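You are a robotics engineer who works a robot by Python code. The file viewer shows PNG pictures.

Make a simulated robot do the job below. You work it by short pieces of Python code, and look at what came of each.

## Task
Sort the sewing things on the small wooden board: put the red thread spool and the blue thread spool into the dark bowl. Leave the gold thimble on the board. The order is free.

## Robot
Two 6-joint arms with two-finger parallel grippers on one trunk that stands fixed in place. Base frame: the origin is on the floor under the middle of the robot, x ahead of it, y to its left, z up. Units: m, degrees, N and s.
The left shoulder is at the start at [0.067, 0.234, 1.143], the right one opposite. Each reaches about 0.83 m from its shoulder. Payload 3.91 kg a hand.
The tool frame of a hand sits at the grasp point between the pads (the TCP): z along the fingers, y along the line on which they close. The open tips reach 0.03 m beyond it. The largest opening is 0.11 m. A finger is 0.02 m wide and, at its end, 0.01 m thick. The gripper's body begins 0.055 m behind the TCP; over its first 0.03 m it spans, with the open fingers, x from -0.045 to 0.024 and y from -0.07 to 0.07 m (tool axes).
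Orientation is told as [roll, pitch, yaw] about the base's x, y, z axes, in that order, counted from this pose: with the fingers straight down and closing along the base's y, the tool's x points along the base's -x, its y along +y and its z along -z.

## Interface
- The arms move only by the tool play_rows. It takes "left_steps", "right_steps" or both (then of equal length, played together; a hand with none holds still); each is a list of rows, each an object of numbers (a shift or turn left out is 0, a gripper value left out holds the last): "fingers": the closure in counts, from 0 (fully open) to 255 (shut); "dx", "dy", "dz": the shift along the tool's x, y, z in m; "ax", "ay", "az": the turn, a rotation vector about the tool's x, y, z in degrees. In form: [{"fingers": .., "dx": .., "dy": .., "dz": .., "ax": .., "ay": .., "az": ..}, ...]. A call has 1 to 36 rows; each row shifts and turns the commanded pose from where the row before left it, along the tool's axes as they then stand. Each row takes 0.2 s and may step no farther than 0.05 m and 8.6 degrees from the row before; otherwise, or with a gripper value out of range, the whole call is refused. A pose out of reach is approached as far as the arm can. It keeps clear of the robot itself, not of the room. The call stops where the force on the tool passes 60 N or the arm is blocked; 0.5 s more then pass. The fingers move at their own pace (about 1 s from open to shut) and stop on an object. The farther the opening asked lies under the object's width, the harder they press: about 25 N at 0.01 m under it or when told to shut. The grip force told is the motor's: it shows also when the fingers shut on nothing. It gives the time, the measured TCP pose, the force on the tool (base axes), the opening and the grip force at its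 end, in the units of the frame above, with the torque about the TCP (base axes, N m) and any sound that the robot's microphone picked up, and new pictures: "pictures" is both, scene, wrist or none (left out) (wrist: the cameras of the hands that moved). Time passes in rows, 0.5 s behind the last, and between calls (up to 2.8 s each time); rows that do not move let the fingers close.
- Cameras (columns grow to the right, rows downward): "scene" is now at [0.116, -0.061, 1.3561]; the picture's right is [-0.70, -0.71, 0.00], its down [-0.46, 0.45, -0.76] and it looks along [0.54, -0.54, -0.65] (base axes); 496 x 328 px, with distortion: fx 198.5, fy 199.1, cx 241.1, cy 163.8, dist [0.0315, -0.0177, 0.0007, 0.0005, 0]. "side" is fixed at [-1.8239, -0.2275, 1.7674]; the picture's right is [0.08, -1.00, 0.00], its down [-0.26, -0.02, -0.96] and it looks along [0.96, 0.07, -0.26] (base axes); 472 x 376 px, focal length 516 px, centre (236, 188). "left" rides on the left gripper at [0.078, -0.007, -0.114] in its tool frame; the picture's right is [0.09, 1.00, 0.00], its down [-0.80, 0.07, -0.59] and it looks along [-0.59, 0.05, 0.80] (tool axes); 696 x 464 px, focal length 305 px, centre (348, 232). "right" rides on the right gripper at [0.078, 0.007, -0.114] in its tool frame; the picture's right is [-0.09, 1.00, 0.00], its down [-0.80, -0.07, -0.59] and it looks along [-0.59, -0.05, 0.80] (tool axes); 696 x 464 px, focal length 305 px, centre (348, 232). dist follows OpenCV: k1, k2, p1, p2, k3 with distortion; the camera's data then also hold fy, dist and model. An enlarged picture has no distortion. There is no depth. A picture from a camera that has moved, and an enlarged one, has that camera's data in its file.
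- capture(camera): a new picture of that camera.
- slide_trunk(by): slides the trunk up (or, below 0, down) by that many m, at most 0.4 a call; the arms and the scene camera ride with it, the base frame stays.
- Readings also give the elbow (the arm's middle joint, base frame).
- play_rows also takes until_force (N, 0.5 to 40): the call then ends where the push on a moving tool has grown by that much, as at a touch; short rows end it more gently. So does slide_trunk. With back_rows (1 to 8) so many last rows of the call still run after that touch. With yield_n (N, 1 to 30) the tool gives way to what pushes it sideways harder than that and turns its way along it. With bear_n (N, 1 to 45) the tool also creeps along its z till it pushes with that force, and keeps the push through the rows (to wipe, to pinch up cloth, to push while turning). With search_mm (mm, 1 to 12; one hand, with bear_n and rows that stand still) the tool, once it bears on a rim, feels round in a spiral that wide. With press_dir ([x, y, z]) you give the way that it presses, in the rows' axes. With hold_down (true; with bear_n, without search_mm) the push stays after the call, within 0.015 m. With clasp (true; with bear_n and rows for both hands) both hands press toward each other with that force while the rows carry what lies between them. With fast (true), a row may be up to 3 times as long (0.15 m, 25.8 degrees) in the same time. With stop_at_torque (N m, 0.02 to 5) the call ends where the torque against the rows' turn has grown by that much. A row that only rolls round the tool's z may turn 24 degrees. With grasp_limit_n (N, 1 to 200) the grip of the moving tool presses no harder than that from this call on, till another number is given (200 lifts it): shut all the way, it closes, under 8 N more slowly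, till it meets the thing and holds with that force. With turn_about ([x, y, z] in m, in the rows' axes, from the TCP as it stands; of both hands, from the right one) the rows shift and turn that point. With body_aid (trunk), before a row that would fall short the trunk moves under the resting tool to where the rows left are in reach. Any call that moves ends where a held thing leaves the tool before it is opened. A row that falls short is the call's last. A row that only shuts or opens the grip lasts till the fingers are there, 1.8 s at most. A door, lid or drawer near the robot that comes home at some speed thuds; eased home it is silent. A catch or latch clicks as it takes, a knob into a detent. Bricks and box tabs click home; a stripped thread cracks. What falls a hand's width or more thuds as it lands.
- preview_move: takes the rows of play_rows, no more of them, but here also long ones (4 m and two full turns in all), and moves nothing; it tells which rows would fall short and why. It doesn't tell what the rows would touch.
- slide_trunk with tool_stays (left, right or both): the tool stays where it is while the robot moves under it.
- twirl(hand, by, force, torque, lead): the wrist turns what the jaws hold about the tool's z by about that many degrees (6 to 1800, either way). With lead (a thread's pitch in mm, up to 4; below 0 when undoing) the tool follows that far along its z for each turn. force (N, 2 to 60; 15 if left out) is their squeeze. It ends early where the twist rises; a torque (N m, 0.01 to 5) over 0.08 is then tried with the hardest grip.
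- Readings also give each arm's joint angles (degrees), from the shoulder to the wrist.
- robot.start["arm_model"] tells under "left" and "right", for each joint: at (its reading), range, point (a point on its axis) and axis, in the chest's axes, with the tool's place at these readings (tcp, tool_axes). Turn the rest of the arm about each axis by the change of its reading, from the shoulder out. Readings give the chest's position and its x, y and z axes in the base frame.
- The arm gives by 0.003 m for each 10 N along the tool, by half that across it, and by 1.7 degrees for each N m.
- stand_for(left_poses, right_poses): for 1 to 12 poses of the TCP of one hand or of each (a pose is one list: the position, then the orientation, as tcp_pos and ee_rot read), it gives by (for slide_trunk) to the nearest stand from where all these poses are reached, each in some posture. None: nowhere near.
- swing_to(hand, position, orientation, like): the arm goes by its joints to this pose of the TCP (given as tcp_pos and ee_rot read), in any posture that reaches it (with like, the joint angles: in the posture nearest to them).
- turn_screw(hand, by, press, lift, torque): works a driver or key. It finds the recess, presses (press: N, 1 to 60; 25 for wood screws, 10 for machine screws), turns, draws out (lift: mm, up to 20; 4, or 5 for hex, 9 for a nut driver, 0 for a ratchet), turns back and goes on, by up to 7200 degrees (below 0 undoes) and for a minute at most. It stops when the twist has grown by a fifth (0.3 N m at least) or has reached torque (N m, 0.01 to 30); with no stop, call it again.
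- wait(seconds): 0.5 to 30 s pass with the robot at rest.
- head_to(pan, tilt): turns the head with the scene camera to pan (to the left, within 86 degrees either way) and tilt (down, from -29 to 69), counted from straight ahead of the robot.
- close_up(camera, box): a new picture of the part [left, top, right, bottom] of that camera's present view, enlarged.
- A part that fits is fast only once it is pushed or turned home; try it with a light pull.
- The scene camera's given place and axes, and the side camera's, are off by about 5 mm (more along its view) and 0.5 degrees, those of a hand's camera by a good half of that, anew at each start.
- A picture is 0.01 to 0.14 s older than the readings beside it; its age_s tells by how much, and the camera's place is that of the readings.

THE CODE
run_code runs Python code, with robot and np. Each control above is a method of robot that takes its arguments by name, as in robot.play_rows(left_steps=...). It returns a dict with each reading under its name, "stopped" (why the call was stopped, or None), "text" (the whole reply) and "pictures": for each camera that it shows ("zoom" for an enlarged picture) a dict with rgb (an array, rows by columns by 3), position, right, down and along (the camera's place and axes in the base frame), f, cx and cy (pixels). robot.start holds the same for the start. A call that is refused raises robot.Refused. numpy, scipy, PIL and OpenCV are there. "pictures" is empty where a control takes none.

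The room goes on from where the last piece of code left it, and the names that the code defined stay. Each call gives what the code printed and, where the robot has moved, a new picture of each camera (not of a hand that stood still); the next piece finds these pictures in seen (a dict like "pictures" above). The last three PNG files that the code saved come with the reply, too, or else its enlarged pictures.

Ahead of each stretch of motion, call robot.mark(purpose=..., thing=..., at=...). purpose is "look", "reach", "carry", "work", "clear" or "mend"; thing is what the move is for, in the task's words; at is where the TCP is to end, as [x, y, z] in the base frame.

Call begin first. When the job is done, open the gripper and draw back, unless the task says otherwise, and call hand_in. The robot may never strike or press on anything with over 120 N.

Request:
begin()

```text
The code runs in /workdir/runs/start0.
t: 0.0
left_tcp_pos: [0.4697, 0.641, 1.2064]
left_ee_rot: [0.0, 0.1, -0.1]
left_force: [-0.4, -0.6, 1.1]
left_ft_torque: [-0.02, 0.02, -0.01]
left_opening: 0.11
left_gripper_force: 0.0
left_joint angles: [-47.1, 145.0, 0.0, 33.7, 160.1, -96.8, -38.8]
left_elbow: [0.247, 0.4544, 1.3455]
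right_tcp_pos: [0.2379, -0.3625, 1.2236]
right_ee_rot: [-0.1, 0.0, -0.1]
right_force: [0.1, -0.2, 0.2]
right_ft_torque: [-0.02, -0.03, 0.03]
right_opening: 0.1102
right_gripper_force: 0.1
right_joint angles: [49.4, 117.2, 0.0, 126.0, -37.3, 111.7, -132.6]
right_elbow: [0.0443, -0.5487, 1.2934]
trunk travel left (down, up): [-0.633, 0.307]
chest position: [0.0042, -0.0003, 1.1378]
chest axes: [[1.0, -0.0002, -0.0026], [0.0002, 1.0, -0.0003], [0.0026, 0.0003, 1.0]]
head pan, tilt: [-44.5, 40.1]
at 0 s; pictures: scene, right, left, side
```

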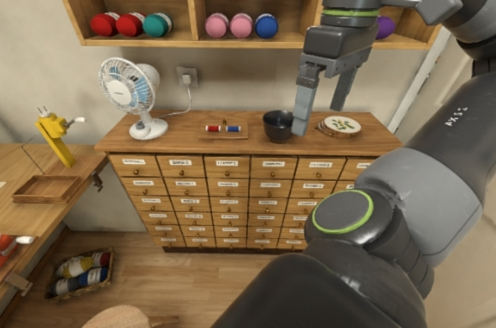

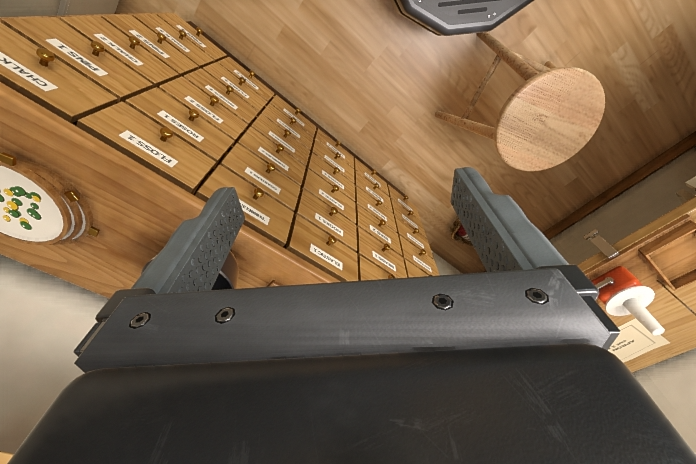

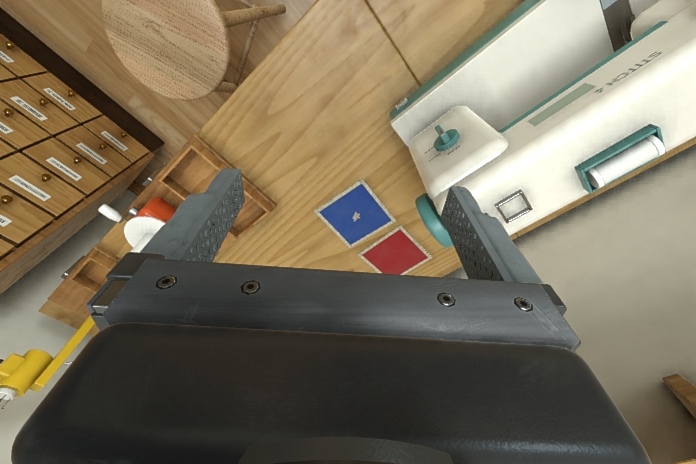

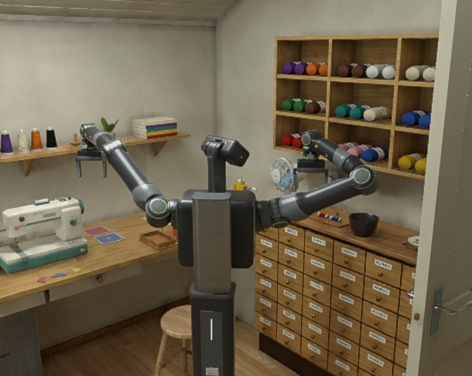

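```python
from PIL import Image
print(robot.start.keys())
print(robot.start['text'])
print(robot.start['arm_model'])
for k,v in robot.start['pictures'].items():
    print(k,{a:b for a,b in v.items() if a!='rgb'})
z1=robot.close_up(camera='scene',box=[190,100,310,160])['pictures']['zoom']
z2=robot.close_up(camera='side',box=[305,195,395,250])['pictures']['zoom']
z3=robot.close_up(camera='scene',box=[195,110,255,150])['pictures']['zoom']
for z in (z1,z2,z3):
    print(z['rgb'].shape,{a:b for a,b in z.items() if a!='rgb'})
```

```text
dict_keys(['stopped', 'text', 't', 'left_tcp_pos', 'left_ee_rot', 'left_force', 'left_ft_torque', 'left_opening', 'left_gripper_force', 'left_joint angles', 'left_elbow', 'right_tcp_pos', 'right_ee_rot', 'right_force', 'right_ft_torque', 'right_opening', 'right_gripper_force', 'right_joint angles', 'right_elbow', 'trunk travel left (down, up)', 'chest position', 'chest axes', 'head pan, tilt', 'pictures', 'arm_model'])
t: 0.0
left_tcp_pos: [0.4697, 0.641, 1.2064]
left_ee_rot: [0.0, 0.1, -0.1]
left_force: [-0.4, -0.6, 1.1]
left_ft_torque: [-0.02, 0.02, -0.01]
left_opening: 0.11
left_gripper_force: 0.0
left_joint angles: [-47.1, 145.0, 0.0, 33.7, 160.1, -96.8, -38.8]
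left_elbow: [0.247, 0.4544, 1.3455]
right_tcp_pos: [0.2379, -0.3625, 1.2236]
right_ee_rot: [-0.1, 0.0, -0.1]
right_force: [0.1, -0.2, 0.2]
right_ft_torque: [-0.02, -0.03, 0.03]
right_opening: 0.1102
right_gripper_force: 0.1
right_joint angles: [49.4, 117.2, 0.0, 126.0, -37.3, 111.7, -132.6]
right_elbow: [0.0443, -0.5487, 1.2934]
trunk travel left (down, up): [-0.633, 0.307]
chest position: [0.0042, -0.0003, 1.1378]
chest axes: [[1.0, -0.0002, -0.0026], [0.0002, 1.0, -0.0003], [0.0026, 0.0003, 1.0]]
head pan, tilt: [-44.5, 40.1]
{'left': {'at': [-47.09, 144.98, 0.0, 33.71, 160.06, -96.77, -38.78], 'range': [[-66.0, 170.0], [-23.0, 147.0], [0.0, 0.0], [2.0, 144.0], [-164.0, 164.0], [-115.0, 115.0], [-172.0, 172.0]], 'point': [[0.077, 0.1646, 0.0004], [0.0643, 0.2333, 0.0058], [0.1143, 0.2989, 0.0708], [0.2444, 0.4557, 0.2082], [0.3102, 0.5172, 0.2382], [0.4629, 0.6396, 0.2623], [0.4632, 0.6397, 0.2073]], 'axis': [[0.0006, -0.9688, -0.2477], [0.6827, 0.1814, -0.7078], [0.0, 0.0, 0.0], [-0.5548, 0.7591, -0.3405], [-0.7745, -0.6207, -0.122], [0.6252, -0.7804, 0.0021], [-0.0046, -0.001, 1.0]], 'slides': [False, False, False, False, False, False, False], 'tcp': [0.4638, 0.6398, 0.0723], 'tool_axes': [[-1.0, 0.0014, -0.0046], [0.0014, 1.0, 0.001], [0.0046, 0.001, -1.0]]}, 'right': {'at': [49.37, 117.23, 0.0, 125.96, -37.27, 111.73, -132.55], 'range': [[-66.0, 170.0], [-23.0, 147.0], [0.0, 0.0], [2.0, 144.0], [-164.0, 164.0], [-115.0, 115.0], [-172.0, 172.0]], 'point': [[0.077, -0.1654, 0.0003], [0.0902, -0.2339, 0.0062], [0.0723, -0.3293, 0.0462], [0.0435, -0.5481, 0.1544], [0.1064, -0.497, 0.2038], [0.2298, -0.3619, 0.2773], [0.2301, -0.362, 0.2223]], 'axis': [[-0.0006, -0.969, 0.2471], [-0.6493, -0.1875, -0.7371], [0.0, 0.0, 0.0], [-0.7412, 0.3733, 0.558], [0.6257, 0.6853, 0.3727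], [-0.7371, 0.6758, -0.0051], [0.0055, -0.0015, -1.0]], 'slides': [False, False, False, False, False, False, False], 'tcp': [0.2308, -0.3622, 0.0873], 'tool_axes': [[-1.0, -0.0007, -0.0055], [-0.0007, 1.0, -0.0015], [0.0055, -0.0015, -1.0]]}}
scene {'position': array([ 0.116 , -0.061 ,  1.3561]), 'right': array([-0.7014, -0.7128,  0.0021]), 'down': array([-0.4615,  0.4518, -0.7635]), 'along': array([ 0.5433, -0.5364, -0.6458]), 'f': 198.5, 'cx': 241.1, 'cy': 163.8, 'fy': 199.1, 'dist': array([ 0.0315, -0.0177,  0.0007,  0.0005,  0.    ]), 'model': 'radial', 'age_s': 0.12}
right {'position': array([ 0.1592, -0.3553,  1.3371]), 'right': array([ 0.0881,  0.9961, -0.0042]), 'down': array([ 0.8015, -0.0684,  0.5941]), 'along': array([ 0.5915, -0.0558, -0.8044]), 'f': 305.3, 'cx': 348.0, 'cy': 232.0, 'age_s': 0.112}
left {'position': array([0.3908, 0.6324, 1.3203]), 'right': array([-8.770e-02,  9.962e-01,  6.000e-04]), 'down': array([0.8012, 0.0702, 0.5941]), 'along': array([ 0.5919,  0.0525, -0.8043]), 'f': 305.3, 'cx': 348.0, 'cy': 232.0, 'age_s': 0.098}
side {'position': array([-1.8239, -0.2275,  1.7674]), 'right': array([ 0.0777, -0.997 ,  0.    ]), 'down': array([-0.2635, -0.0205, -0.9644]), 'along': array([ 0.9615,  0.0749, -0.2643]), 'f': 516.5, 'cx': 236.0, 'cy': 188.0, 'age_s': 0.114}
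(324, 496, 3) {'position': array([ 0.116 , -0.061 ,  1.3561]), 'right': array([-0.7014, -0.7128,  0.0021]), 'down': array([-0.4615,  0.4518, -0.7635]), 'along': array([ 0.5433, -0.5364, -0.6458]), 'f': 822.8, 'cx': 211.5, 'cy': 301.5, 'age_s': 0.12}
(376, 472, 3) {'position': array([-1.8239, -0.2275,  1.7674]), 'right': array([ 0.0777, -0.997 ,  0.    ]), 'down': array([-0.2635, -0.0205, -0.9644]), 'along': array([ 0.9615,  0.0749, -0.2643]), 'f': 2708.9, 'cx': -361.9, 'cy': 7.1, 'age_s': 0.114}
(324, 496, 3) {'position': array([ 0.116 , -0.061 ,  1.3561]), 'right': array([-0.7014, -0.7128,  0.0021]), 'down': array([-0.4615,  0.4518, -0.7635]), 'along': array([ 0.5433, -0.5364, -0.6458]), 'f': 1618.6, 'cx': 378.7, 'cy': 436.3, 'age_s': 0.12}
at 0 s; pictures: 002_zoom.png, 003_zoom.png, 004_zoom.png
```

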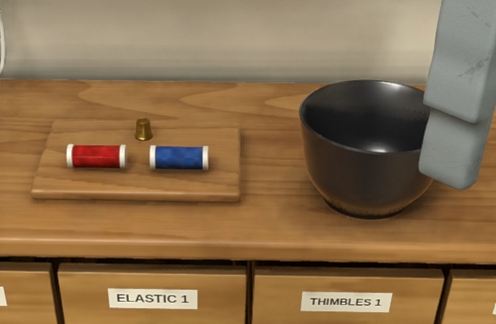

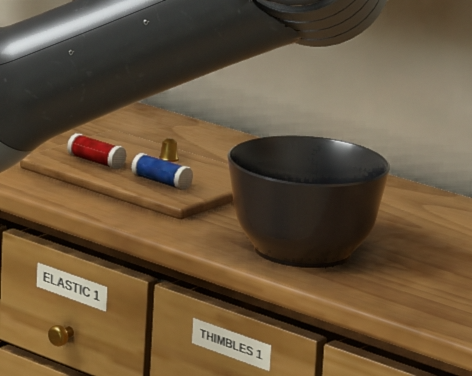

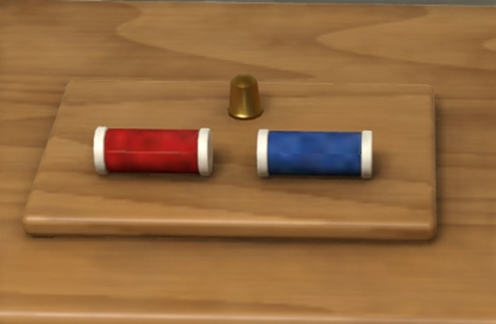

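```python
def ray(c,u,v):
    d=c['along']+c['right']*(u-c['cx'])/c['f']+c['down']*(v-c['cy'])/c.get('fy',c['f'])
    return np.array(c['position']),d/np.linalg.norm(d)
def tri(*rs):
    A=np.zeros((3,3));b=np.zeros(3)
    for p,d in rs:
        M=np.eye(3)-np.outer(d,d);A+=M;b+=M@p
    x=np.linalg.solve(A,b)
    return x,[np.linalg.norm(np.cross(x-p,d)) for p,d in rs]
def onz(c,u,v,z):
    p,d=ray(c,u,v);return p+d*(z-p[2])/d[2]
def proj(c,x):
    q=np.array(x)-c['position'];w=q@c['along']
    return np.array([c['cx']+c['f']*(q@c['right'])/w,c['cy']+c.get('fy',c['f'])*(q@c['down'])/w])
np.set_printoptions(precision=4,suppress=True)
for n,a,b in [('red',(153,151),(96,150)),('blue',(315,153),(162,171)),('thimble',(245,97),(169,150)),('board fr',(436,222),(183,210))]:
    print(n,tri(ray(z3,*a),ray(z2,*b)))
print('bowl',tri(ray(z1,372,116),ray(z2,309,159)))
zb=robot.close_up(camera='scene',box=[252,102,312,150])['pictures']['zoom']
zs=robot.close_up(camera='side',box=[270,20,450,200])['pictures']['zoom']
zt=robot.close_up(camera='scene',box=[70,0,330,170])['pictures']['zoom']
for z in (zb,zs,zt):
    print(z['rgb'].shape,z['f'],z['cx'],z['cy'])
```

```text
red (array([ 0.6989, -0.4771,  0.9415]), [np.float64(0.0019189110107469024), np.float64(0.0019189110107469924)])
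blue (array([ 0.6416, -0.5342,  0.941 ]), [np.float64(0.0019071206062385166), np.float64(0.0019071206062387163)])
thimble (array([ 0.7114, -0.5485,  0.9395]), [np.float64(0.0021068058351734987), np.float64(0.0021068058351737936)])
board fr (array([ 0.5692, -0.5464,  0.928 ]), [np.float64(0.0020586371193714635), np.float64(0.0020586371193715126)])
bowl (array([ 0.4988, -0.6438,  1.0016]), [np.float64(0.0002831073662499679), np.float64(0.0002831073662498017)])
(324, 496, 3) 1349.3 -28.9 417.6
(376, 472, 3) 1079.0 -21.0 350.9
(324, 496, 3) 381.1 326.3 312.0
at 0 s; pictures: 005_zoom.png, 006_zoom.png, 007_zoom.png
```

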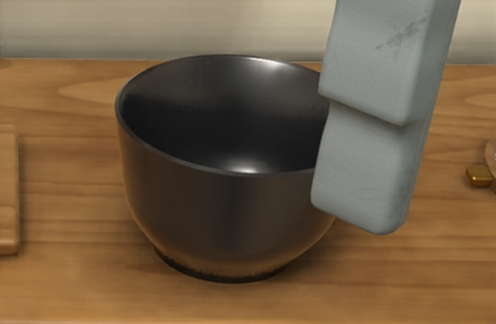

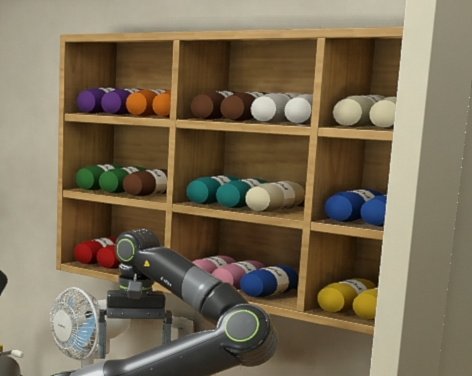

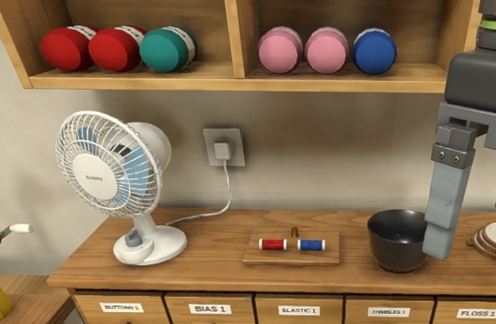

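```python
print('shelf corner',tri(ray(zt,22,88),ray(zs,57,269)))
print('shelf div2',tri(ray(zt,447,93),ray(zs,301,319)))
print('blue yarn',tri(ray(zt,374,53),ray(zs,256,285)))
print('red yarn',tri(ray(zt,62,49),ray(zs,86,252)))
# spools
for n,pts in [('red',[(95,151),(210,152)]),('blue',[(258,153),(372,154)])]:
    a,b=[onz(z3,*p,0.941) for p in pts];print(n,a,b,np.linalg.norm(a-b),np.degrees(np.arctan2(*(a-b)[1::-1])))
print('dia',48/1618.6*((np.array([0.6416,-0.5342,0.941])-z3['position'])@z3['along']))
for p in [(24,219),(436,222),(434,85),(67,80)]: print('board',onz(z3,*p,0.929))
# rim fit
from scipy.optimize import least_squares
rim=[(zb,(114,103)),(zb,(130,77)),(zb,(170,60)),(zb,(230,54)),(zb,(290,62)),(zb,(320,72)),(zb,(125,133)),(zb,(165,160)),(zb,(240,176)),(zb,(305,172)),
     (z2,(228,154)),(z2,(250,140)),(z2,(300,135)),(z2,(360,145)),(z2,(390,166)),(z2,(365,181)),(z2,(310,185)),(z2,(255,174))]
def res(x): return [np.linalg.norm(onz(c,*p,x[2])[:2]-x[:2])-x[3] for c,p in rim]
s=least_squares(res,[0.5,-0.64,1.0,0.07]);print(s.x,np.round(s.fun,4))
print('front edge',onz(z1,0,238,0.917),onz(z1,490,244,0.917))
print('back edge',onz(z1,0,80,0.917),onz(z1,300,80,0.917))
print('fan',onz(zt,150,247,0.917))
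```

```text
shelf corner (array([ 1.0109, -0.2138,  1.2227]), [np.float64(0.004160955471776366), np.float64(0.004160955471776269)])
shelf div2 (array([ 0.511 , -0.7499,  1.2149]), [np.float64(0.002114716300956654), np.float64(0.0021147163009568527)])
blue yarn (array([ 0.6144, -0.6667,  1.2697]), [np.float64(0.004277941182984333), np.float64(0.004277941182984524)])
red yarn (array([ 0.9763, -0.2884,  1.2754]), [np.float64(0.004093156900836056), np.float64(0.0040931569008359776)])
red [ 0.7226 -0.4595  0.941 ] [ 0.6816 -0.5001  0.941 ] 0.057708611328085815 44.6953529956628
blue [ 0.664  -0.5166  0.941 ] [ 0.6234 -0.5567  0.941 ] 0.05707455317834735 44.6871919247768
dia 0.02394527240825405
board [ 0.7121 -0.4073  0.929 ]
board [ 0.5705 -0.5483  0.929 ]
board [ 0.6672 -0.6472  0.929 ]
board [ 0.8127 -0.5064  0.929 ]
[ 0.4956 -0.6449  1.0029  0.0706] [-0.0006  0.0008  0.0015  0.0026  0.0029  0.0025 -0.0002  0.0009 -0.0001
 -0.0011  0.0012 -0.0021 -0.0016 -0.0038 -0.0028 -0.0026  0.0018  0.0008]
front edge [ 0.6835 -0.3511  0.917 ] [ 0.3669 -0.6615  0.917 ]
back edge [ 0.9606 -0.534   0.917 ] [ 0.7068 -0.7941  0.917 ]
fan [ 0.9206 -0.3022  0.917 ]
at 0 s; pictures: none, as the robot has not moved
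```

```python
from scipy.spatial.transform import Rotation as Rot
R0=np.diag([-1.,1,-1])
def Rof(rpy): return Rot.from_euler('xyz',rpy,degrees=True).as_matrix()@R0
def rpyof(R): return Rot.from_matrix(R@R0.T).as_euler('xyz',degrees=True)
M=robot.start['arm_model']['right']
CP=np.array(robot.start['chest position']);CA=np.array(robot.start['chest axes']).T
def fk(q,cp=None):
    cp=CP if cp is None else cp
    R=np.eye(3);t=np.zeros(3);pts=[];axs=[]
    for i in range(7):
        p=np.array(M['point'][i]);a=np.array(M['axis'][i])
        pts.append(cp+CA@(R@p+t));axs.append(CA@R@a)
        if np.linalg.norm(a)>0:
            Ri=Rot.from_rotvec(a/np.linalg.norm(a)*np.radians(q[i]-M['at'][i])).as_matrix()
            t=t+R@(p-Ri@p);R=R@Ri
    return cp+CA@(R@np.array(M['tcp'])+t),CA@R@np.array(M['tool_axes']).T,np.array(pts),np.array(axs)
idx=[0,1,3,4,5,6]
def ik(p,R,q0,cp=None,lim=True):
    def f(x):
        q=np.zeros(7);q[idx]=x;a,b,_,_=fk(q,cp)
        return np.r_[a-p,0.2*Rot.from_matrix(b@R.T).as_rotvec()]
    lo=np.array(M['range'])[idx,0];hi=np.array(M['range'])[idx,1]
    if not lim: lo=lo-360;hi=hi+360
    s=least_squares(f,np.clip(np.array(q0)[idx],lo+.01,hi-.01),bounds=(lo,hi))
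    q=np.zeros(7);q[idx]=s.x;return q,np.linalg.norm(s.fun)
N=np.array([0.7071,-0.7071,0]);T=np.array([0.7071,0.7071,0]);Z=np.array([0,0,1.])
def ntz(p): return np.array([p@N,p@T,p[2]])
def ori(yaw,leanN=0,leanT=0):
    # leanN>0: fingers point toward the wall; leanT>0: fingers point toward +T
    return Rot.from_rotvec(-T*np.radians(leanN)).as_matrix()@Rot.from_rotvec(N*np.radians(leanT)).as_matrix()@Rof([0,0,yaw])
print(ori(45,10,0)[:,2],ori(45,0,10)[:,2])
q0=robot.start['right_joint angles'];p0,Rs,_,_=fk(q0);print(p0)
from scipy.spatial.transform import Slerp
def track(p,R,q=q0,cp=None):
    a,b,_,_=fk(q,cp);sl=Slerp([0,1],Rot.from_matrix([b,R]));worst=0
    for s in np.linspace(0,1,12)[1:]:
        q,e=ik(a+(p-a)*s,sl(s).as_matrix(),q,cp);worst=max(worst,e)
    return q,e,worst
for n,p in [('blue',[0.643,-0.535,0.962]),('red',[0.70,-0.478,0.962]),('bowl',[0.497,-0.645,0.965])]:
    for o in [(45,0,0),(45,8,0),(45,12,10),(45,5,20),(-135,8,0),(-45,0,0),(-45,25,0)]:
        q,e,w=track(np.array(p),ori(*o));pts=fk(q)[2]
        print(n,o,np.round(q),round(e,4),round(w,4),'elbow',ntz(pts[3]),'wrist',ntz(pts[5]))
c1=robot.close_up(camera='side',box=[275,120,355,200])['pictures']['zoom']
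c2=robot.close_up(camera='side',box=[55,115,135,185])['pictures']['zoom']
c3=robot.close_up(camera='scene',box=[190,100,390,232])['pictures']['zoom']
for c,h in ((c1,'right'),(c2,'left')):
    p=np.array(robot.start[h+'_tcp_pos'])
    print(h,[proj(c,p+[0,s*0.06,-0.03]) for s in (1,-1)],proj(c,p+[0,0,0.19]),c['f'])
```

```text
[ 0.1228 -0.1228 -0.9848] [ 0.1228  0.1228 -0.9848]
[ 0.2352 -0.3624  1.2245]
blue (45, 0, 0) [  37.   54.    0.   90. -123.  108. -172.] 0.1916 0.1916 elbow [ 0.5451 -0.1658  1.0001] wrist [0.6972 0.0241 1.1592]
blue (45, 8, 0) [ -52.  147.    0.   93.  -96.    1. -172.] 0.136 0.136 elbow [ 0.5067 -0.1308  1.3356] wrist [ 0.6776 -0.0431  1.1175]
blue (45, 12, 10) [  25.   60.    0.  101. -130.   89. -172.] 0.1773 0.1773 elbow [ 0.5248 -0.2251  0.9958] wrist [ 0.6581 -0.0054  1.1316]
blue (45, 5, 20) [  26.   61.    0.   99. -124.   84. -172.] 0.171 0.171 elbow [ 0.5255 -0.2274  0.9992] wrist [ 0.6688 -0.0112  1.1304]
blue (-135, 8, 0) [  58.   44.    0.   49. -153.  107.  -61.] 0.0 0.0287 elbow [ 0.5666 -0.0521  1.0481] wrist [0.8065 0.0763 1.1502]
blue (-45, 0, 0) [ -54.  147.    0.   76.   -0.   37. -172.] 0.1226 0.1226 elbow [ 0.5107 -0.1291  1.3295] wrist [ 0.7406 -0.0564  1.1672]
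blue (-45, 25, 0) [  47.   44.    0.   70. -158.  101. -144.] 0.0 0.0169 elbow [ 0.5518 -0.0855  1.0003] wrist [0.7527 0.0764 1.1342]
red (45, 0, 0) [ -52.  147.    0.   80. -164.  -32.  -97.] 0.1765 0.1765 elbow [ 0.507  -0.1307  1.3351] wrist [ 0.7257 -0.0495  1.1618]
red (45, 8, 0) [ -51.  147.    0.   83. -164.  -25. -100.] 0.1696 0.1696 elbow [ 0.5047 -0.1317  1.3386] wrist [ 0.7156 -0.0454  1.1582]
red (45, 12, 10) [ -52.  147.    0.   83. -150.  -24. -113.] 0.1495 0.1495 elbow [ 0.5071 -0.1306  1.3351] wrist [ 0.7155 -0.0478  1.1502]
red (45, 5, 20) [ -55.  147.    0.   79. -141.  -33. -116.] 0.14 0.14 elbow [ 0.5132 -0.128   1.3253] wrist [ 0.7294 -0.0569  1.1446]
red (-135, 8, 0) [-50. 147.   0.  83.  14.  25. -98.] 0.1696 0.1696 elbow [ 0.504  -0.1321  1.3397] wrist [ 0.7149 -0.0446  1.1598]
red (-45, 0, 0) [ -48.  147.    0.   83.    3.   30. -172.] 0.1782 0.1782 elbow [ 0.5    -0.134   1.3454] wrist [ 0.7155 -0.0411  1.1739]
red (-45, 25, 0) [ -47.  147.    0.   91.   -7.    7. -172.] 0.16 0.16 elbow [ 0.4961 -0.136   1.3507] wrist [ 0.6845 -0.0328  1.1548]
bowl (45, 0, 0) [ -52.  139.    0.   95. -101.   19. -172.] 0.1242 0.1242 elbow [ 0.5119 -0.1751  1.3187] wrist [ 0.6731 -0.0887  1.0928]
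bowl (45, 8, 0) [ -52.  139.    0.   94. -103.   19. -172.] 0.0991 0.0991 elbow [ 0.5117 -0.1769  1.3185] wrist [ 0.6771 -0.0908  1.0955]
bowl (45, 12, 10) [ -51.  134.    0.   93. -107.   10. -172.] 0.0868 0.0868 elbow [ 0.5102 -0.2055  1.3087] wrist [ 0.6827 -0.1189  1.0914]
bowl (45, 5, 20) [ -66.  138.    0.   59. -164.  -54. -106.] 0.0134 0.107 elbow [ 0.5309 -0.1783  1.2783] wrist [ 0.7854 -0.1774  1.1379]
bowl (-135, 8, 0) [  32.   68.    0.   69. -123.  106.  -59.] 0.0 0.0284 elbow [ 0.542  -0.2355  1.0519] wrist [ 0.7811 -0.1047  1.1532]
bowl (-45, 0, 0) [  39.   65.    0.   59. -127.  112. -155.] 0.0 0.0221 elbow [ 0.5541 -0.2064  1.0556] wrist [ 0.8076 -0.1046  1.155 ]
bowl (-45, 25, 0) [  18.   74.    0.   85. -124.   88. -137.] 0.0 0.0329 elbow [ 0.5159 -0.2885  1.0597] wrist [ 0.7273 -0.1046  1.1372]
right [array([132.7124, 332.8604]), array([270.8879, 335.7344])] [211.1381  85.3733] 2427.7
left [array([140.2912, 331.1129]), array([274.1748, 333.7046])] [187.805   82.3935] 2774.5
at 0 s; pictures: 008_zoom.png, 009_zoom.png, 010_zoom.png
```

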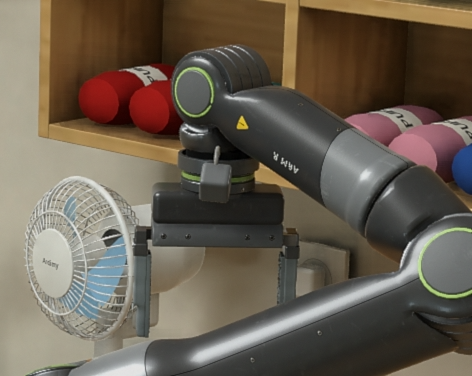

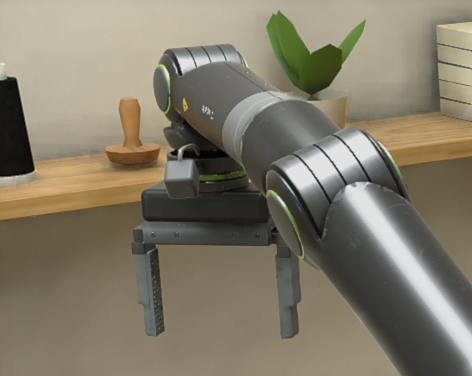

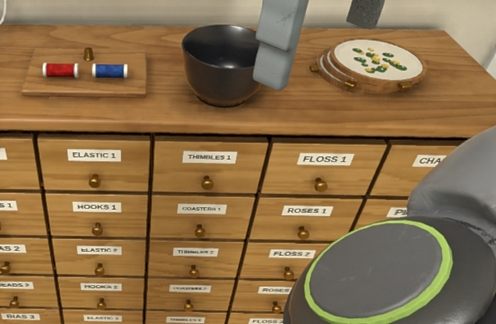

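```python
def cor(c):
    d=dict(c);d['cx']=c['cx']+0.005*c['f'];d['cy']=c['cy']+0.001*c['f'];return d
z2c=cor(z2);zsc=cor(zs)
P={}
for n,a,b in [('red',(153,151),(96,150)),('blue',(315,153),(162,171)),('thimble',(245,97),(169,150)),('board',(436,222),(183,210))]:
    P[n],e=tri(ray(z3,*a),ray(z2c,*b));print(n,P[n],ntz(P[n]),e[0])
rim=[(z2c if c is z2 else c,p) for c,p in rim]
s=least_squares(res,[0.5,-0.64,1.0,0.07]);print(s.x,ntz(s.x[:3]),np.round(s.fun,4));P['bowl']=s.x[:3]
for n,a,b in [('shelf corner',(22,88),(57,269)),('div2',(447,93),(301,319))]:
    x,e=tri(ray(zt,*a),ray(zsc,*b));print(n,ntz(x),e[0])
rc=robot.start['pictures']['right']
x,e=tri(ray(c3,320,185),ray(rc,166,134));print('floss knob',ntz(x),e[0])
x,e=tri(ray(c3,94,181),ray(z2c,57,336));print('elastic knob',ntz(x),e[0])
for dz in (0,0.05,-0.05):
  cp=CP+[0,0,dz]
  for n,p in [('blue',P['blue']),('red',P['red']),('bowl',P['bowl']-[0,0,0.06])]:
    for o in [(-135,0,0),(-135,8,0),(-135,5,15),(-135,12,10),(-45,20,0),(-45,30,0)]:
        R=ori(*o)
        q,e=ik(p-R[:,2]*0.022,R,[55,44,0,49,-150,105,-61 if o[0]==-135 else -150],cp,lim=False);pts=fk(q,cp)[2]
        print(dz,n,o,np.round(q),round(e,4),'elbow',ntz(pts[3]),'wrist',ntz(pts[5]))
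```

```text
red [ 0.6809 -0.4635  0.9519] [0.8092 0.1537 0.9519] 0.004249041529057553
blue [ 0.6272 -0.5207  0.9501] [0.8117 0.0753 0.9501] 0.004024043784714987
thimble [ 0.6945 -0.5342  0.9492] [0.8688 0.1134 0.9492] 0.004053367288806163
board [ 0.5579 -0.5336  0.9364] [0.7718 0.0172 0.9364] 0.0043230823933465695
[ 0.4887 -0.6346  1.008   0.0702] [ 0.7943 -0.1032  1.008 ] [-0.0011  0.0014  0.0029  0.0043  0.0044  0.0036 -0.0019 -0.0016 -0.0031
 -0.0038  0.0044 -0.0007 -0.003  -0.0072 -0.0052 -0.0023  0.0044  0.0045]
shelf corner [0.8071 0.523  1.2359] 0.001043425155891513
div2 [ 0.8767 -0.1648  1.2182] 0.0014755569950740254
floss knob [ 0.7098 -0.2696  0.8038] 0.0007180549459166405
elastic knob [0.7067 0.1021 0.8041] 0.006607935032300227
0 blue (-135, 0, 0) [  60.   44.    0.   47. -150.  114.  -61.] 0.0 elbow [ 0.5693 -0.048   1.0597] wrist [0.8117 0.0753 1.1622]
0 blue (-135, 8, 0) [  54.   45.    0.   59. -150.  113.  -57.] 0.0 elbow [ 0.5634 -0.0674  1.0326] wrist [0.7822 0.0753 1.1601]
0 blue (-135, 5, 15) [  49.   51.    0.   60. -129.  105.  -54.] 0.0 elbow [ 0.5648 -0.1117  1.0335] wrist [0.7938 0.0204 1.1541]
0 blue (-135, 12, 10) [  47.   50.    0.   68. -137.  105.  -52.] 0.0 elbow [ 0.5596 -0.1119  1.019 ] wrist [0.7683 0.0385 1.1544]
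0 blue (-45, 20, 0) [  47.   45.    0.   74. -153.  109. -142.] 0.0 elbow [ 0.5524 -0.0909  1.0012] wrist [0.7392 0.0754 1.1494]
0 blue (-45, 30, 0) [  41.   44.    0.   83. -158.  104. -139.] 0.0 elbow [ 0.5411 -0.1065  0.978 ] wrist [0.7057 0.0754 1.1338]
0 red (-135, 0, 0) [  71.   36.    0.   31. -159.  107.  -60.] 0.0 elbow [0.5599 0.0207 1.0957] wrist [0.8092 0.1537 1.1639]
0 red (-135, 8, 0) [  63.   36.    0.   48. -159.  109.  -56.] 0.0 elbow [0.5559 0.0033 1.0533] wrist [0.7797 0.1537 1.1619]
0 red (-135, 5, 15) [  58.   42.    0.   53. -139.  104.  -54.] 0.0 elbow [ 0.5631 -0.0409  1.0424] wrist [0.7913 0.0988 1.1559]
0 red (-135, 12, 10) [  56.   40.    0.   60. -148.  104.  -52.] 0.0 elbow [ 0.5568 -0.0373  1.0257] wrist [0.7658 0.1169 1.1562]
0 red (-45, 20, 0) [  55.   35.    0.   65. -164.  107. -142.] 0.0 elbow [ 0.5456 -0.0143  1.0108] wrist [0.7367 0.1537 1.1512]
0 red (-45, 30, 0) [  50.   34.    0.   75. -170.  104. -141.] 0.0 elbow [ 0.5339 -0.025   0.9811] wrist [0.7032 0.1537 1.1356]
0 bowl (-135, 0, 0) [  36.   67.    0.   64. -123.  113.  -61.] 0.0 elbow [ 0.5494 -0.2195  1.0552] wrist [ 0.7943 -0.1032  1.16  ]
0 bowl (-135, 8, 0) [  29.   70.    0.   74. -120.  106.  -55.] 0.0 elbow [ 0.5361 -0.2506  1.0555] wrist [ 0.7648 -0.1032  1.1579]
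0 bowl (-135, 5, 15) [ 23.  76.   0.  69. -99.  95. -59.] 0.0 elbow [ 0.5244 -0.2812  1.0756] wrist [ 0.7764 -0.1581  1.152 ]
0 bowl (-135, 12, 10) [  19.   78.    0.   78. -104.   90.  -53.] 0.0 elbow [ 0.5162 -0.2955  1.0798] wrist [ 0.7509 -0.14    1.1522]
0 bowl (-45, 20, 0) [  18.   76.    0.   87. -119.   93. -136.] 0.0 elbow [ 0.5157 -0.2919  1.0672] wrist [ 0.7218 -0.1032  1.1472]
0 bowl (-45, 30, 0) [  10.   80.    0.   95. -123.   82. -128.] 0.0 elbow [ 0.4998 -0.3191  1.0832] wrist [ 0.6883 -0.1032  1.1316]
0.05 blue (-135, 0, 0) [  56.   43.    0.   46. -150.  109.  -61.] 0.0 elbow [ 0.5622 -0.052   1.0844] wrist [0.8117 0.0753 1.1622]
0.05 blue (-135, 8, 0) [  49.   43.    0.   59. -150.  107.  -56.] 0.0 elbow [ 0.554  -0.0725  1.0572] wrist [0.7822 0.0753 1.1601]
0.05 blue (-135, 5, 15) [  45.   49.    0.   60. -130.  100.  -55.] 0.0 elbow [ 0.5554 -0.1158  1.0589] wrist [0.7938 0.0204 1.1541]
0.05 blue (-135, 12, 10) [  43.   48.    0.   67. -138.  100.  -53.] 0.0 elbow [ 0.5487 -0.1167  1.044 ] wrist [0.7683 0.0385 1.1544]
0.05 blue (-45, 20, 0) [  42.   43.    0.   73. -154.  103. -141.] 0.0 elbow [ 0.5399 -0.0964  1.0258] wrist [0.7392 0.0754 1.1494]
0.05 blue (-45, 30, 0) [  37.   42.    0.   82. -161.   98. -138.] 0.0 elbow [ 0.526  -0.1116  1.0025] wrist [0.7057 0.0754 1.1338]
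0.05 red (-135, 0, 0) [  67.   35.    0.   30. -158.  102.  -60.] 0.0 elbow [0.5556 0.0184 1.1207] wrist [0.8092 0.1537 1.1639]
0.05 red (-135, 8, 0) [  59.   35.    0.   47. -159.  104.  -56.] 0.0 elbow [ 0.5487 -0.0012  1.0775] wrist [0.7797 0.1537 1.1619]
0.05 red (-135, 5, 15) [  54.   40.    0.   52. -140.   99.  -55.] 0.0 elbow [ 0.5549 -0.0452  1.0673] wrist [0.7913 0.0988 1.1559]
0.05 red (-135, 12, 10) [  51.   38.    0.   59. -148.   99.  -53.] 0.0 elbow [ 0.5471 -0.0426  1.0502] wrist [0.7658 0.1169 1.1562]
0.05 red (-45, 20, 0) [  51.   33.    0.   64. -165.  102. -142.] 0.0 elbow [ 0.5349 -0.0203  1.0351] wrist [0.7367 0.1537 1.1512]
0.05 red (-45, 30, 0) [  46.   32.    0.   73. -171.   98. -140.] 0.0 elbow [ 0.5204 -0.0313  1.0059] wrist [0.7032 0.1537 1.1356]
0.05 bowl (-135, 0, 0) [  32.   64.    0.   64. -124.  108.  -61.] 0.0 elbow [ 0.5409 -0.2222  1.0815] wrist [ 0.7943 -0.1032  1.16  ]
0.05 bowl (-135, 8, 0) [  25.   67.    0.   74. -122.  101.  -55.] 0.0 elbow [ 0.5274 -0.2522  1.0808] wrist [ 0.7648 -0.1032  1.1579]
0.05 bowl (-135, 5, 15) [  20.   72.    0.   69. -102.   90.  -60.] 0.0 elbow [ 0.518  -0.2808  1.1004] wrist [ 0.7764 -0.1581  1.152 ]
0.05 bowl (-135, 12, 10) [  15.   74.    0.   77. -107.   86.  -55.] 0.0 elbow [ 0.5098 -0.2946  1.1023] wrist [ 0.7509 -0.14    1.1522]
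0.05 bowl (-45, 20, 0) [  15.   71.    0.   86. -123.   89. -136.] 0.0 elbow [ 0.5076 -0.2905  1.0878] wrist [ 0.7218 -0.1032  1.1472]
0.05 bowl (-45, 30, 0) [   7.   74.    0.   94. -129.   79. -128.] 0.0 elbow [ 0.4926 -0.315   1.0952] wrist [ 0.6883 -0.1032  1.1316]
-0.05 blue (-135, 0, 0) [  66.   46.    0.   45. -152.  118.  -62.] 0.0 elbow [ 0.5747 -0.0405  1.0401] wrist [0.8117 0.0753 1.1622]
-0.05 blue (-135, 8, 0) [  59.   46.    0.   58. -151.  117.  -58.] 0.0 elbow [ 0.5712 -0.0589  1.0119] wrist [0.7822 0.0753 1.1601]
-0.05 blue (-135, 5, 15) [  55.   52.    0.   59. -130.  110.  -54.] 0.0 elbow [ 0.5731 -0.1033  1.0112] wrist [0.7938 0.0204 1.1541]
-0.05 blue (-135, 12, 10) [  53.   51.    0.   67. -137.  110.  -52.] 0.0 elbow [ 0.5692 -0.1031  0.9968] wrist [0.7683 0.0385 1.1544]
-0.05 blue (-45, 20, 0) [  52.   47.    0.   73. -153.  114. -143.] 0.0 elbow [ 0.5634 -0.0819  0.9796] wrist [0.7392 0.0754 1.1494]
-0.05 blue (-45, 30, 0) [  47.   46.    0.   83. -157.  109. -140.] 0.0 elbow [ 0.5546 -0.098   0.956 ] wrist [0.7057 0.0754 1.1338]
-0.05 red (-135, 0, 0) [  76.   37.    0.   29. -160.  111.  -61.] 0.0 elbow [0.5618 0.0264 1.0798] wrist [0.8092 0.1537 1.1639]
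-0.05 red (-135, 8, 0) [  68.   37.    0.   47. -160.  113.  -57.] 0.0 elbow [0.5613 0.0103 1.0344] wrist [0.7797 0.1537 1.1619]
-0.05 red (-135, 5, 15) [  63.   43.    0.   52. -140.  108.  -53.] 0.0 elbow [ 0.5698 -0.0333  1.022 ] wrist [0.7913 0.0988 1.1559]
-0.05 red (-135, 12, 10) [  61.   41.    0.   59. -148.  109.  -52.] 0.0 elbow [ 0.5648 -0.0292  1.0053] wrist [0.7658 0.1169 1.1562]
-0.05 red (-45, 20, 0) [  60.   36.    0.   64. -164.  112. -144.] 0.0 elbow [ 0.5547 -0.0061  0.9905] wrist [0.7367 0.1537 1.1512]
-0.05 red (-45, 30, 0) [  55.   35.    0.   74. -169.  108. -142.] 0.0 elbow [ 0.5458 -0.0163  0.9601] wrist [0.7032 0.1537 1.1356]
-0.05 bowl (-135, 0, 0) [  42.   69.    0.   63. -124.  119.  -62.] 0.0 elbow [ 0.5581 -0.2108  1.0291] wrist [ 0.7943 -0.1032  1.16  ]
-0.05 bowl (-135, 8, 0) [  35.   72.    0.   73. -119.  112.  -56.] 0.0 elbow [ 0.5452 -0.2428  1.0283] wrist [ 0.7648 -0.1032  1.1579]
-0.05 bowl (-135, 5, 15) [ 29.  78.   0.  68. -99. 100. -58.] 0.0 elbow [ 0.5319 -0.2753  1.0475] wrist [ 0.7764 -0.1581  1.152 ]
-0.05 bowl (-135, 12, 10) [  24.   81.    0.   77. -103.   96.  -53.] 0.0 elbow [ 0.5232 -0.2906  1.0523] wrist [ 0.7509 -0.14    1.1522]
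-0.05 bowl (-45, 20, 0) [  24.   79.    0.   86. -116.   98. -137.] 0.0 elbow [ 0.5235 -0.2876  1.0416] wrist [ 0.7218 -0.1032  1.1472]
-0.05 bowl (-45, 30, 0) [  13.   85.    0.   95. -117.   85. -128.] 0.0 elbow [ 0.5048 -0.3187  1.0655] wrist [ 0.6883 -0.1032  1.1316]
at 0 s; pictures: none, as the robot has not moved
```

```python
def xyz(n,t,z): return N*n+T*t+Z*z
for dz in (0,0.1,0.15,0.2):
  cp=CP+[0,0,dz]
  for o in [(-135,0,0),(-135,4,5),(-135,8,15)]:
    out=[]
    for n,p in [('blue',xyz(0.82,0.075,0.965)),('blue up',xyz(0.79,0.075,1.06)),('red',xyz(0.82,0.155,0.965)),('red up',xyz(0.79,0.14,1.05)),('bowl up',xyz(0.8,-0.104,1.07)),('bowl',xyz(0.8,-0.104,0.97))]:
        q,e=ik(p,ori(*o),[55,44,0,49,-150,105,-61],cp,lim=False)
        out.append((n,int(q[3]),int(q[4]),int(q[5]),round(float(e),3)))
    print(dz,o,out)
c4=robot.close_up(camera='side',box=[250,220,420,355])['pictures']['zoom']
c5=robot.close_up(camera='right',box=[0,0,450,300])['pictures']['zoom']
c6=robot.close_up(camera='scene',box=[100,130,330,260])['pictures']['zoom']
```

```text
0 (-135, 0, 0) [('blue', 42, -151, 111, 0.0), ('blue up', 52, -148, 125, 0.0), ('red', 19, -160, 100, 0.0), ('red up', 42, -156, 120, 0.0), ('bowl up', 58, -129, 124, 0.0), ('bowl', 62, -124, 113, 0.0)]
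0 (-135, 4, 5) [('blue', 51, -144, 108, 0.0), ('blue up', 60, -141, 122, 0.0), ('red', 37, -153, 103, 0.0), ('red up', 52, -149, 118, 0.0), ('bowl up', 63, -119, 118, 0.0), ('bowl', 66, -115, 105, 0.0)]
0 (-135, 8, 15) [('blue', 59, -131, 101, 0.0), ('blue up', 67, -128, 113, 0.0), ('red', 50, -142, 99, 0.0), ('red up', 62, -137, 112, 0.0), ('bowl up', 66, -102, 105, 0.0), ('bowl', 70, -101, 92, 0.0)]
0.1 (-135, 0, 0) [('blue', 37, -151, 99, 0.0), ('blue up', 56, -146, 117, 0.0), ('red', 7, -160, 84, 0.002), ('red up', 46, -153, 112, 0.0), ('bowl up', 62, -124, 113, 0.0), ('bowl', 59, -127, 102, 0.0)]
0.1 (-135, 4, 5) [('blue', 47, -145, 97, 0.0), ('blue up', 63, -139, 112, 0.0), ('red', 31, -153, 91, 0.0), ('red up', 54, -148, 109, 0.0), ('bowl up', 66, -115, 105, 0.0), ('bowl', 64, -119, 95, 0.0)]
0.1 (-135, 8, 15) [('blue', 55, -133, 90, 0.0), ('blue up', 70, -128, 103, 0.0), ('red', 45, -143, 88, 0.0), ('red up', 63, -137, 102, 0.0), ('bowl up', 70, -101, 92, 0.0), ('bowl', 67, -106, 83, 0.0)]
0.15 (-135, 0, 0) [('blue', 30, -152, 91, 0.0), ('blue up', 55, -146, 111, 0.0), ('red', 7, -159, 79, 0.009), ('red up', 44, -154, 106, 0.0), ('bowl up', 61, -125, 107, 0.0), ('bowl', 55, -129, 96, 0.0)]
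0.15 (-135, 4, 5) [('blue', 42, -146, 90, 0.0), ('blue up', 62, -140, 107, 0.0), ('red', 21, -154, 82, 0.0), ('red up', 53, -149, 104, 0.0), ('bowl up', 66, -117, 100, 0.0), ('bowl', 60, -123, 90, 0.0)]
0.15 (-135, 8, 15) [('blue', 51, -135, 84, 0.0), ('blue up', 69, -129, 98, 0.0), ('red', 39, -143, 81, 0.0), ('red up', 62, -138, 97, 0.0), ('bowl up', 69, -103, 87, 0.0), ('bowl', 63, -110, 79, 0.0)]
0.2 (-135, 0, 0) [('blue', 11, -154, 78, 0.0), ('blue up', 52, -147, 105, 0.0), ('red', 7, -158, 72, 0.019), ('red up', 40, -154, 100, 0.0), ('bowl up', 59, -127, 102, 0.0), ('bowl', 49, -133, 90, 0.0)]
0.2 (-135, 4, 5) [('blue', 32, -147, 82, 0.0), ('blue up', 59, -142, 101, 0.0), ('red', 7, -155, 69, 0.006), ('red up', 50, -150, 98, 0.0), ('bowl up', 64, -119, 95, 0.0), ('bowl', 54, -126, 85, 0.0)]
0.2 (-135, 8, 15) [('blue', 43, -136, 77, 0.0), ('blue up', 66, -131, 92, 0.0), ('red', 29, -144, 72, 0.0), ('red up', 59, -140, 91, 0.0), ('bowl up', 67, -106, 83, 0.0), ('bowl', 57, -113, 75, 0.0)]
at 0 s; pictures: 011_zoom.png, 012_zoom.png, 013_zoom.png
```

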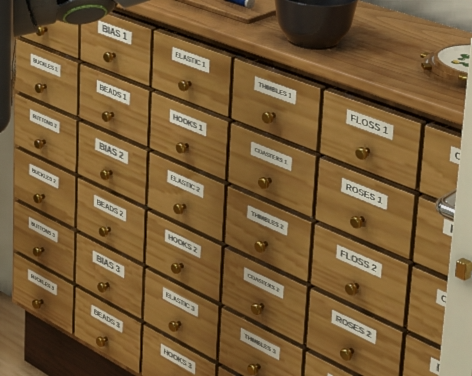

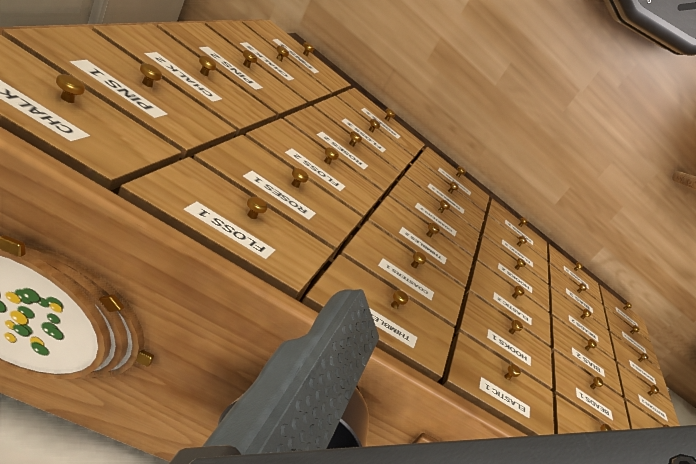

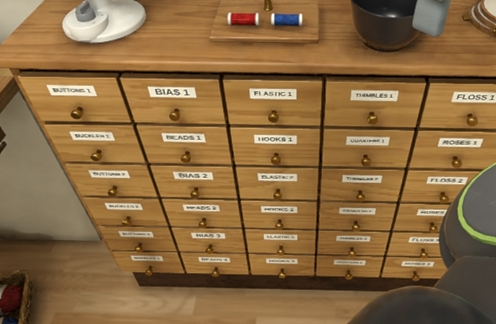

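```python
def adj(c,x):
    d=dict(c);R=Rot.from_rotvec(x[3:6]).as_matrix()
    d['position']=c['position']+x[:3]
    for k in ('right','down','along'): d[k]=R@c[k]
    return d
def adjcam(c,x):  # correction in the camera's own axes
    B=np.array([c['right'],c['down'],c['along']]).T
    return adj(c,np.r_[B@x[:3],B@x[3:6]])
K=[((362,153),(256,205),(475,120)),((357,222),(299,176),(457,162)),((351,288),(330,154),(442,196)),((267,117),(400,297),(371,118)),((264,182),(418,259),(365,161)),((260,247),(433,229),(361,195)),((184,85),(514,371),(273,117)),((181,147),(516,326),(275,159)),((179,208),(518,291),(277,193)),((107,116),(598,381),(186,157)),((106,174),(592,343),(196,191)),((257,308),(445,205),(356,223)),((176,267),(520,263),(278,222))]
OBS={f'k{i}':[(0,c4,k[0]),(1,c5,k[1]),(2,c6,k[2])] for i,k in enumerate(K)}
for n,a,b in [('red',(153,151),(96,150)),('blue',(315,153),(162,171)),('thimble',(245,97),(169,150)),('board',(436,222),(183,210))]:
    OBS[n]=[(2,z3,a),(0,z2,b)]
OBS['div2']=[(2,zt,(447,93)),(0,zs,(301,319))]
pl=np.array(robot.start['left_tcp_pos']);pr=np.array(robot.start['right_tcp_pos'])
FIX=[(0,c2,(154,334),pl+[0,0.06,-0.03]),(0,c2,(289,337),pl+[0,-0.06,-0.03]),(0,c1,(142,335),pr+[0,0.06,-0.03])]
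def bundle():
    names=list(OBS)
    X0=np.concatenate([np.zeros(18)]+[tri(*[ray(c,*uv) for _,c,uv in OBS[n]])[0] for n in names])
    def f(x):
        r=[]
        for j,sc in enumerate((1,0.55,1)):
            r+=list(x[6*j:6*j+3]/(0.004*sc))+list(x[6*j+3:6*j+6]/(0.007*sc))
        for i,n in enumerate(names):
            for j,c,uv in OBS[n]: r+=list((proj(adjcam(c,x[6*j:6*j+6]),x[18+3*i:21+3*i])-uv)/1.2)
        for j,c,uv,p in FIX: r+=list((proj(adjcam(c,x[6*j:6*j+6]),p)-uv)/2)
        return np.array(r)
    s=least_squares(f,X0);C=np.linalg.inv(s.jac.T@s.jac)
    print('rms',np.sqrt(np.mean(s.fun**2)),'\n',s.x[:18].reshape(3,6))
    out={n:s.x[18+3*i:21+3*i] for i,n in enumerate(names)}
    for i,n in enumerate(names):
        if n[0]!='k' or i in (0,3,6,9,11): print(n,out[n],ntz(out[n]),np.sqrt(np.diag(C)[18+3*i:21+3*i]))
    return s.x[:18].reshape(3,6),out
CAL,P=bundle()
```

```text
rms 0.5071197445248973 
 [[ 0.0005 -0.0002 -0.003   0.001  -0.0043 -0.001 ]
 [ 0.0016 -0.0001  0.0009 -0.0043  0.0019  0.0041]
 [-0.001  -0.0019 -0.0056 -0.0103 -0.0045 -0.006 ]]
k0 [ 0.3093 -0.6895  0.8019] [ 0.7062 -0.2688  0.8019] [0.0032 0.0025 0.0032]
k3 [ 0.4434 -0.5579  0.8002] [ 0.708  -0.081   0.8002] [0.004  0.0023 0.0036]
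k6 [ 0.5759 -0.4272  0.7998] [0.7093 0.1052 0.7998] [0.0051 0.0021 0.004 ]
k9 [ 0.7059 -0.2964  0.6804] [0.7087 0.2895 0.6804] [0.0063 0.0022 0.0047]
k11 [ 0.4462 -0.5602  0.4395] [ 0.7116 -0.0806  0.4395] [0.0046 0.0026 0.0046]
red [ 0.6916 -0.4646  0.9449] [0.8176 0.1605 0.9449] [0.0054 0.0021 0.0032]
blue [ 0.636  -0.5221  0.944 ] [0.8189 0.0805 0.944 ] [0.0048 0.0021 0.003 ]
thimble [ 0.7053 -0.5359  0.942 ] [0.8776 0.1198 0.942 ] [0.0054 0.0022 0.0031]
board [ 0.5645 -0.5349  0.9313] [0.7774 0.0209 0.9313] [0.0042 0.002  0.0028]
div2 [ 0.5118 -0.7401  1.2153] [ 0.8853 -0.1614  1.2153] [0.005  0.0036 0.0029]
at 0 s; pictures: none, as the robot has not moved
```

```python
def rows_from(poses,start,fing=None):
    p,R=start;rows=[]
    for i,(a,b) in enumerate(poses):
        d=R.T@(a-p);w=Rot.from_matrix(R.T@b).as_rotvec(degrees=True)
        r=dict(zip(('dx','dy','dz','ax','ay','az'),map(float,np.r_[d,w])))
        if fing is not None and fing[i] is not None: r['fingers']=int(round(fing[i]))
        rows.append(r);p,R=a,b
    return rows
def cnt(w): return 255*(1-w/0.11)
def pose(r): return np.array(r['right_tcp_pos']),Rof(r['right_ee_rot'])
def ease(n,k=3):
    v=np.array([min(1,(i+1)/(k+1),(n-i)/(k+1)) for i in range(n)]);return np.cumsum(v)/v.sum()
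def mx(rows): return max(np.linalg.norm([r['dx'],r['dy'],r['dz']]) for r in rows),max(np.linalg.norm([r['ax'],r['ay'],r['az']]) for r in rows)
last=robot.start
Rpre=ori(-135,7,15);ppre=xyz(0.808,0.06,1.035)
q1,e=ik(ppre,Rpre,[55,44,0,49,-150,105,-61]);print(q1,e)
off=pose(last)[0]-fk(q0)[0]
poses=[];q=np.array(q0)
sl=Slerp([0,1],Rot.from_matrix([pose(last)[1],Rpre]))
for s_ in ease(22):
    q=np.array(q0)+(q1-q0)*s_;a,b,pts,_=fk(q)
    poses.append((a+off*(1-s_),b));print(ntz(a),np.round(rpyof(b)),'wrist',ntz(pts[5]),'elbow',ntz(pts[3]))
rows=rows_from(poses,pose(last),[cnt(0.05) if i==12 else None for i in range(22)]);print(mx(rows))
print(robot.preview_move(right_steps=rows)['text'])
```

```text
[  54.0489   54.3441    0.       62.7285 -128.2947  110.3712  -52.7729] 3.23936743133545e-14
[ 0.4287 -0.0873  1.2261] [ 0. -1. -1.] wrist [ 0.4265 -0.0909  1.416 ] elbow [ 0.4257 -0.3525  1.2893]
[ 0.441  -0.0822  1.2292] [ 1. -3. -4.] wrist [ 0.436  -0.0925  1.4188] elbow [ 0.4335 -0.3497  1.2835]
[ 0.4596 -0.0748  1.2336] [ 3. -6. -8.] wrist [ 0.4507 -0.0948  1.4223] elbow [ 0.4448 -0.3451  1.2746]
[ 0.4847 -0.0655  1.2387] [  6.  -9. -15.] wrist [ 0.4709 -0.0976  1.4255] elbow [ 0.4594 -0.3381  1.2626]
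[ 0.5101 -0.0569  1.2427] [ 10. -10. -22.] wrist [ 0.4919 -0.1     1.4269] elbow [ 0.4732 -0.3302  1.2504]
[ 0.5357 -0.0489  1.2454] [ 14. -11. -29.] wrist [ 0.5135 -0.1018  1.4265] elbow [ 0.4864 -0.3213  1.238 ]
[ 0.5614 -0.0414  1.2463] [ 17. -11. -36.] wrist [ 0.5356 -0.1028  1.4242] elbow [ 0.4987 -0.3116  1.2255]
[ 0.5871 -0.0344  1.2452] [ 21. -10. -43.] wrist [ 0.558  -0.1029  1.42  ] elbow [ 0.5103 -0.301   1.2128]
[ 0.6126 -0.0278  1.2419] [ 24.  -8. -51.] wrist [ 0.5805 -0.1019  1.4139] elbow [ 0.521  -0.2896  1.2002]
[ 0.6377 -0.0213  1.2363] [ 26.  -6. -58.] wrist [ 0.603  -0.0998  1.4058] elbow [ 0.5308 -0.2775  1.1875]
[ 0.6621 -0.015   1.2281] [ 28.  -2. -65.] wrist [ 0.6253 -0.0963  1.3958] elbow [ 0.5397 -0.2646  1.1748]
[ 0.6855 -0.0086  1.2174] [ 29.   1. -72.] wrist [ 0.6472 -0.0915  1.3839] elbow [ 0.5476 -0.251   1.1623]
[ 0.7078 -0.002   1.204 ] [ 29.   5. -79.] wrist [ 0.6684 -0.0853  1.3702] elbow [ 0.5546 -0.2368  1.1498]
[0.7285 0.0049 1.1881] [ 28.   8. -86.] wrist [ 0.6888 -0.0775  1.3546] elbow [ 0.5605 -0.222   1.1375]
[0.7474 0.0122 1.1697] [ 26.  11. -93.] wrist [ 0.7081 -0.0681  1.3374] elbow [ 0.5654 -0.2067  1.1254]
[0.7642 0.0199 1.1491] [  23.   14. -100.] wrist [ 0.7261 -0.0572  1.3185] elbow [ 0.5693 -0.1909  1.1135]
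[0.7787 0.0281 1.1264] [  20.   16. -107.] wrist [ 0.7426 -0.0447  1.2981] elbow [ 0.5721 -0.1746  1.1019]
[0.7906 0.0367 1.1019] [  17.   17. -115.] wrist [ 0.7574 -0.0306  1.2764] elbow [ 0.5738 -0.158   1.0906]
[0.7997 0.0457 1.0759] [  13.   17. -122.] wrist [ 0.7703 -0.0151  1.2535] elbow [ 0.5744 -0.1411  1.0796]
[0.8047 0.0528 1.0557] [  10.   16. -128.] wrist [ 0.7786 -0.0025  1.2356] elbow [ 0.5742 -0.1283  1.0716]
[0.8071 0.0576 1.0419] [   8.   15. -131.] wrist [0.7834 0.0063 1.2234] elbow [ 0.5737 -0.1197  1.0664]
[0.808 0.06  1.035] [   7.   15. -133.] wrist [0.7856 0.0108 1.2172] elbow [ 0.5733 -0.1153  1.0638]
(np.float64(0.028865358227990405), np.float64(7.762685840945663))
right hand would fall short: row 18, 19, 20, 21, 22 (row 18: joint 2 at its end (1 is at the shoulder); short by 0.028 m and 7.0 degrees; another posture of the arm reaches the last pose; with body_aid the robot looks for a place from which the rows are in reach)
at 0 s; pictures: scene, side
```

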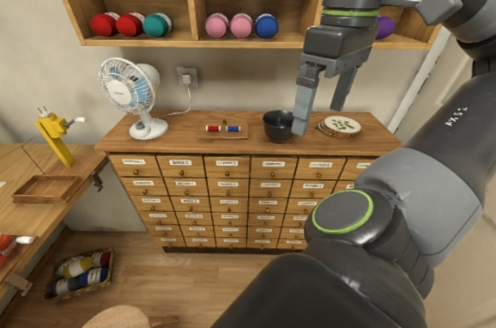

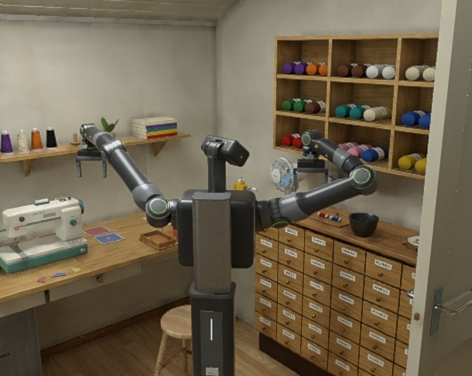

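```python
robot.mark(purpose='reach',thing='blue thread spool',at=[0.632,-0.526,0.965])
last=robot.swing_to(hand='right',position=ppre.tolist(),orientation=rpyof(Rpre).tolist(),like=q1.tolist())
print(last['text'])
```

```text
t: 3.3
left_tcp_pos: [0.4698, 0.6414, 1.2065]
left_ee_rot: [0.0, 0.2, -0.1]
left_force: [-0.2, -0.2, 0.2]
left_ft_torque: [-0.03, 0.03, -0.03]
left_opening: 0.11
left_gripper_force: 0.1
left_joint angles: [-46.6, 144.8, 0.0, 34.0, 159.7, -96.7, -38.8]
left_elbow: [0.2462, 0.4582, 1.3444]
right_tcp_pos: [0.6143, -0.5282, 1.0345]
right_ee_rot: [7.2, 14.5, -133.1]
right_force: [-1.3, -0.3, -0.3]
right_ft_torque: [0.02, -0.02, 0.02]
right_opening: 0.1102
right_gripper_force: 0.1
right_joint angles: [53.8, 54.8, 0.0, 63.4, -127.8, 110.7, -52.5]
right_elbow: [0.3178, -0.4879, 1.0663]
trunk travel left (down, up): [-0.633, 0.307]
chest position: [0.0047, 0.0, 1.1372]
chest axes: [[1.0, 0.0, -0.0042], [0.0, 1.0, -0.0001], [0.0042, 0.0001, 1.0]]
head pan, tilt: [-44.5, 40.1]
at 3 s; pictures: scene, right, side
```

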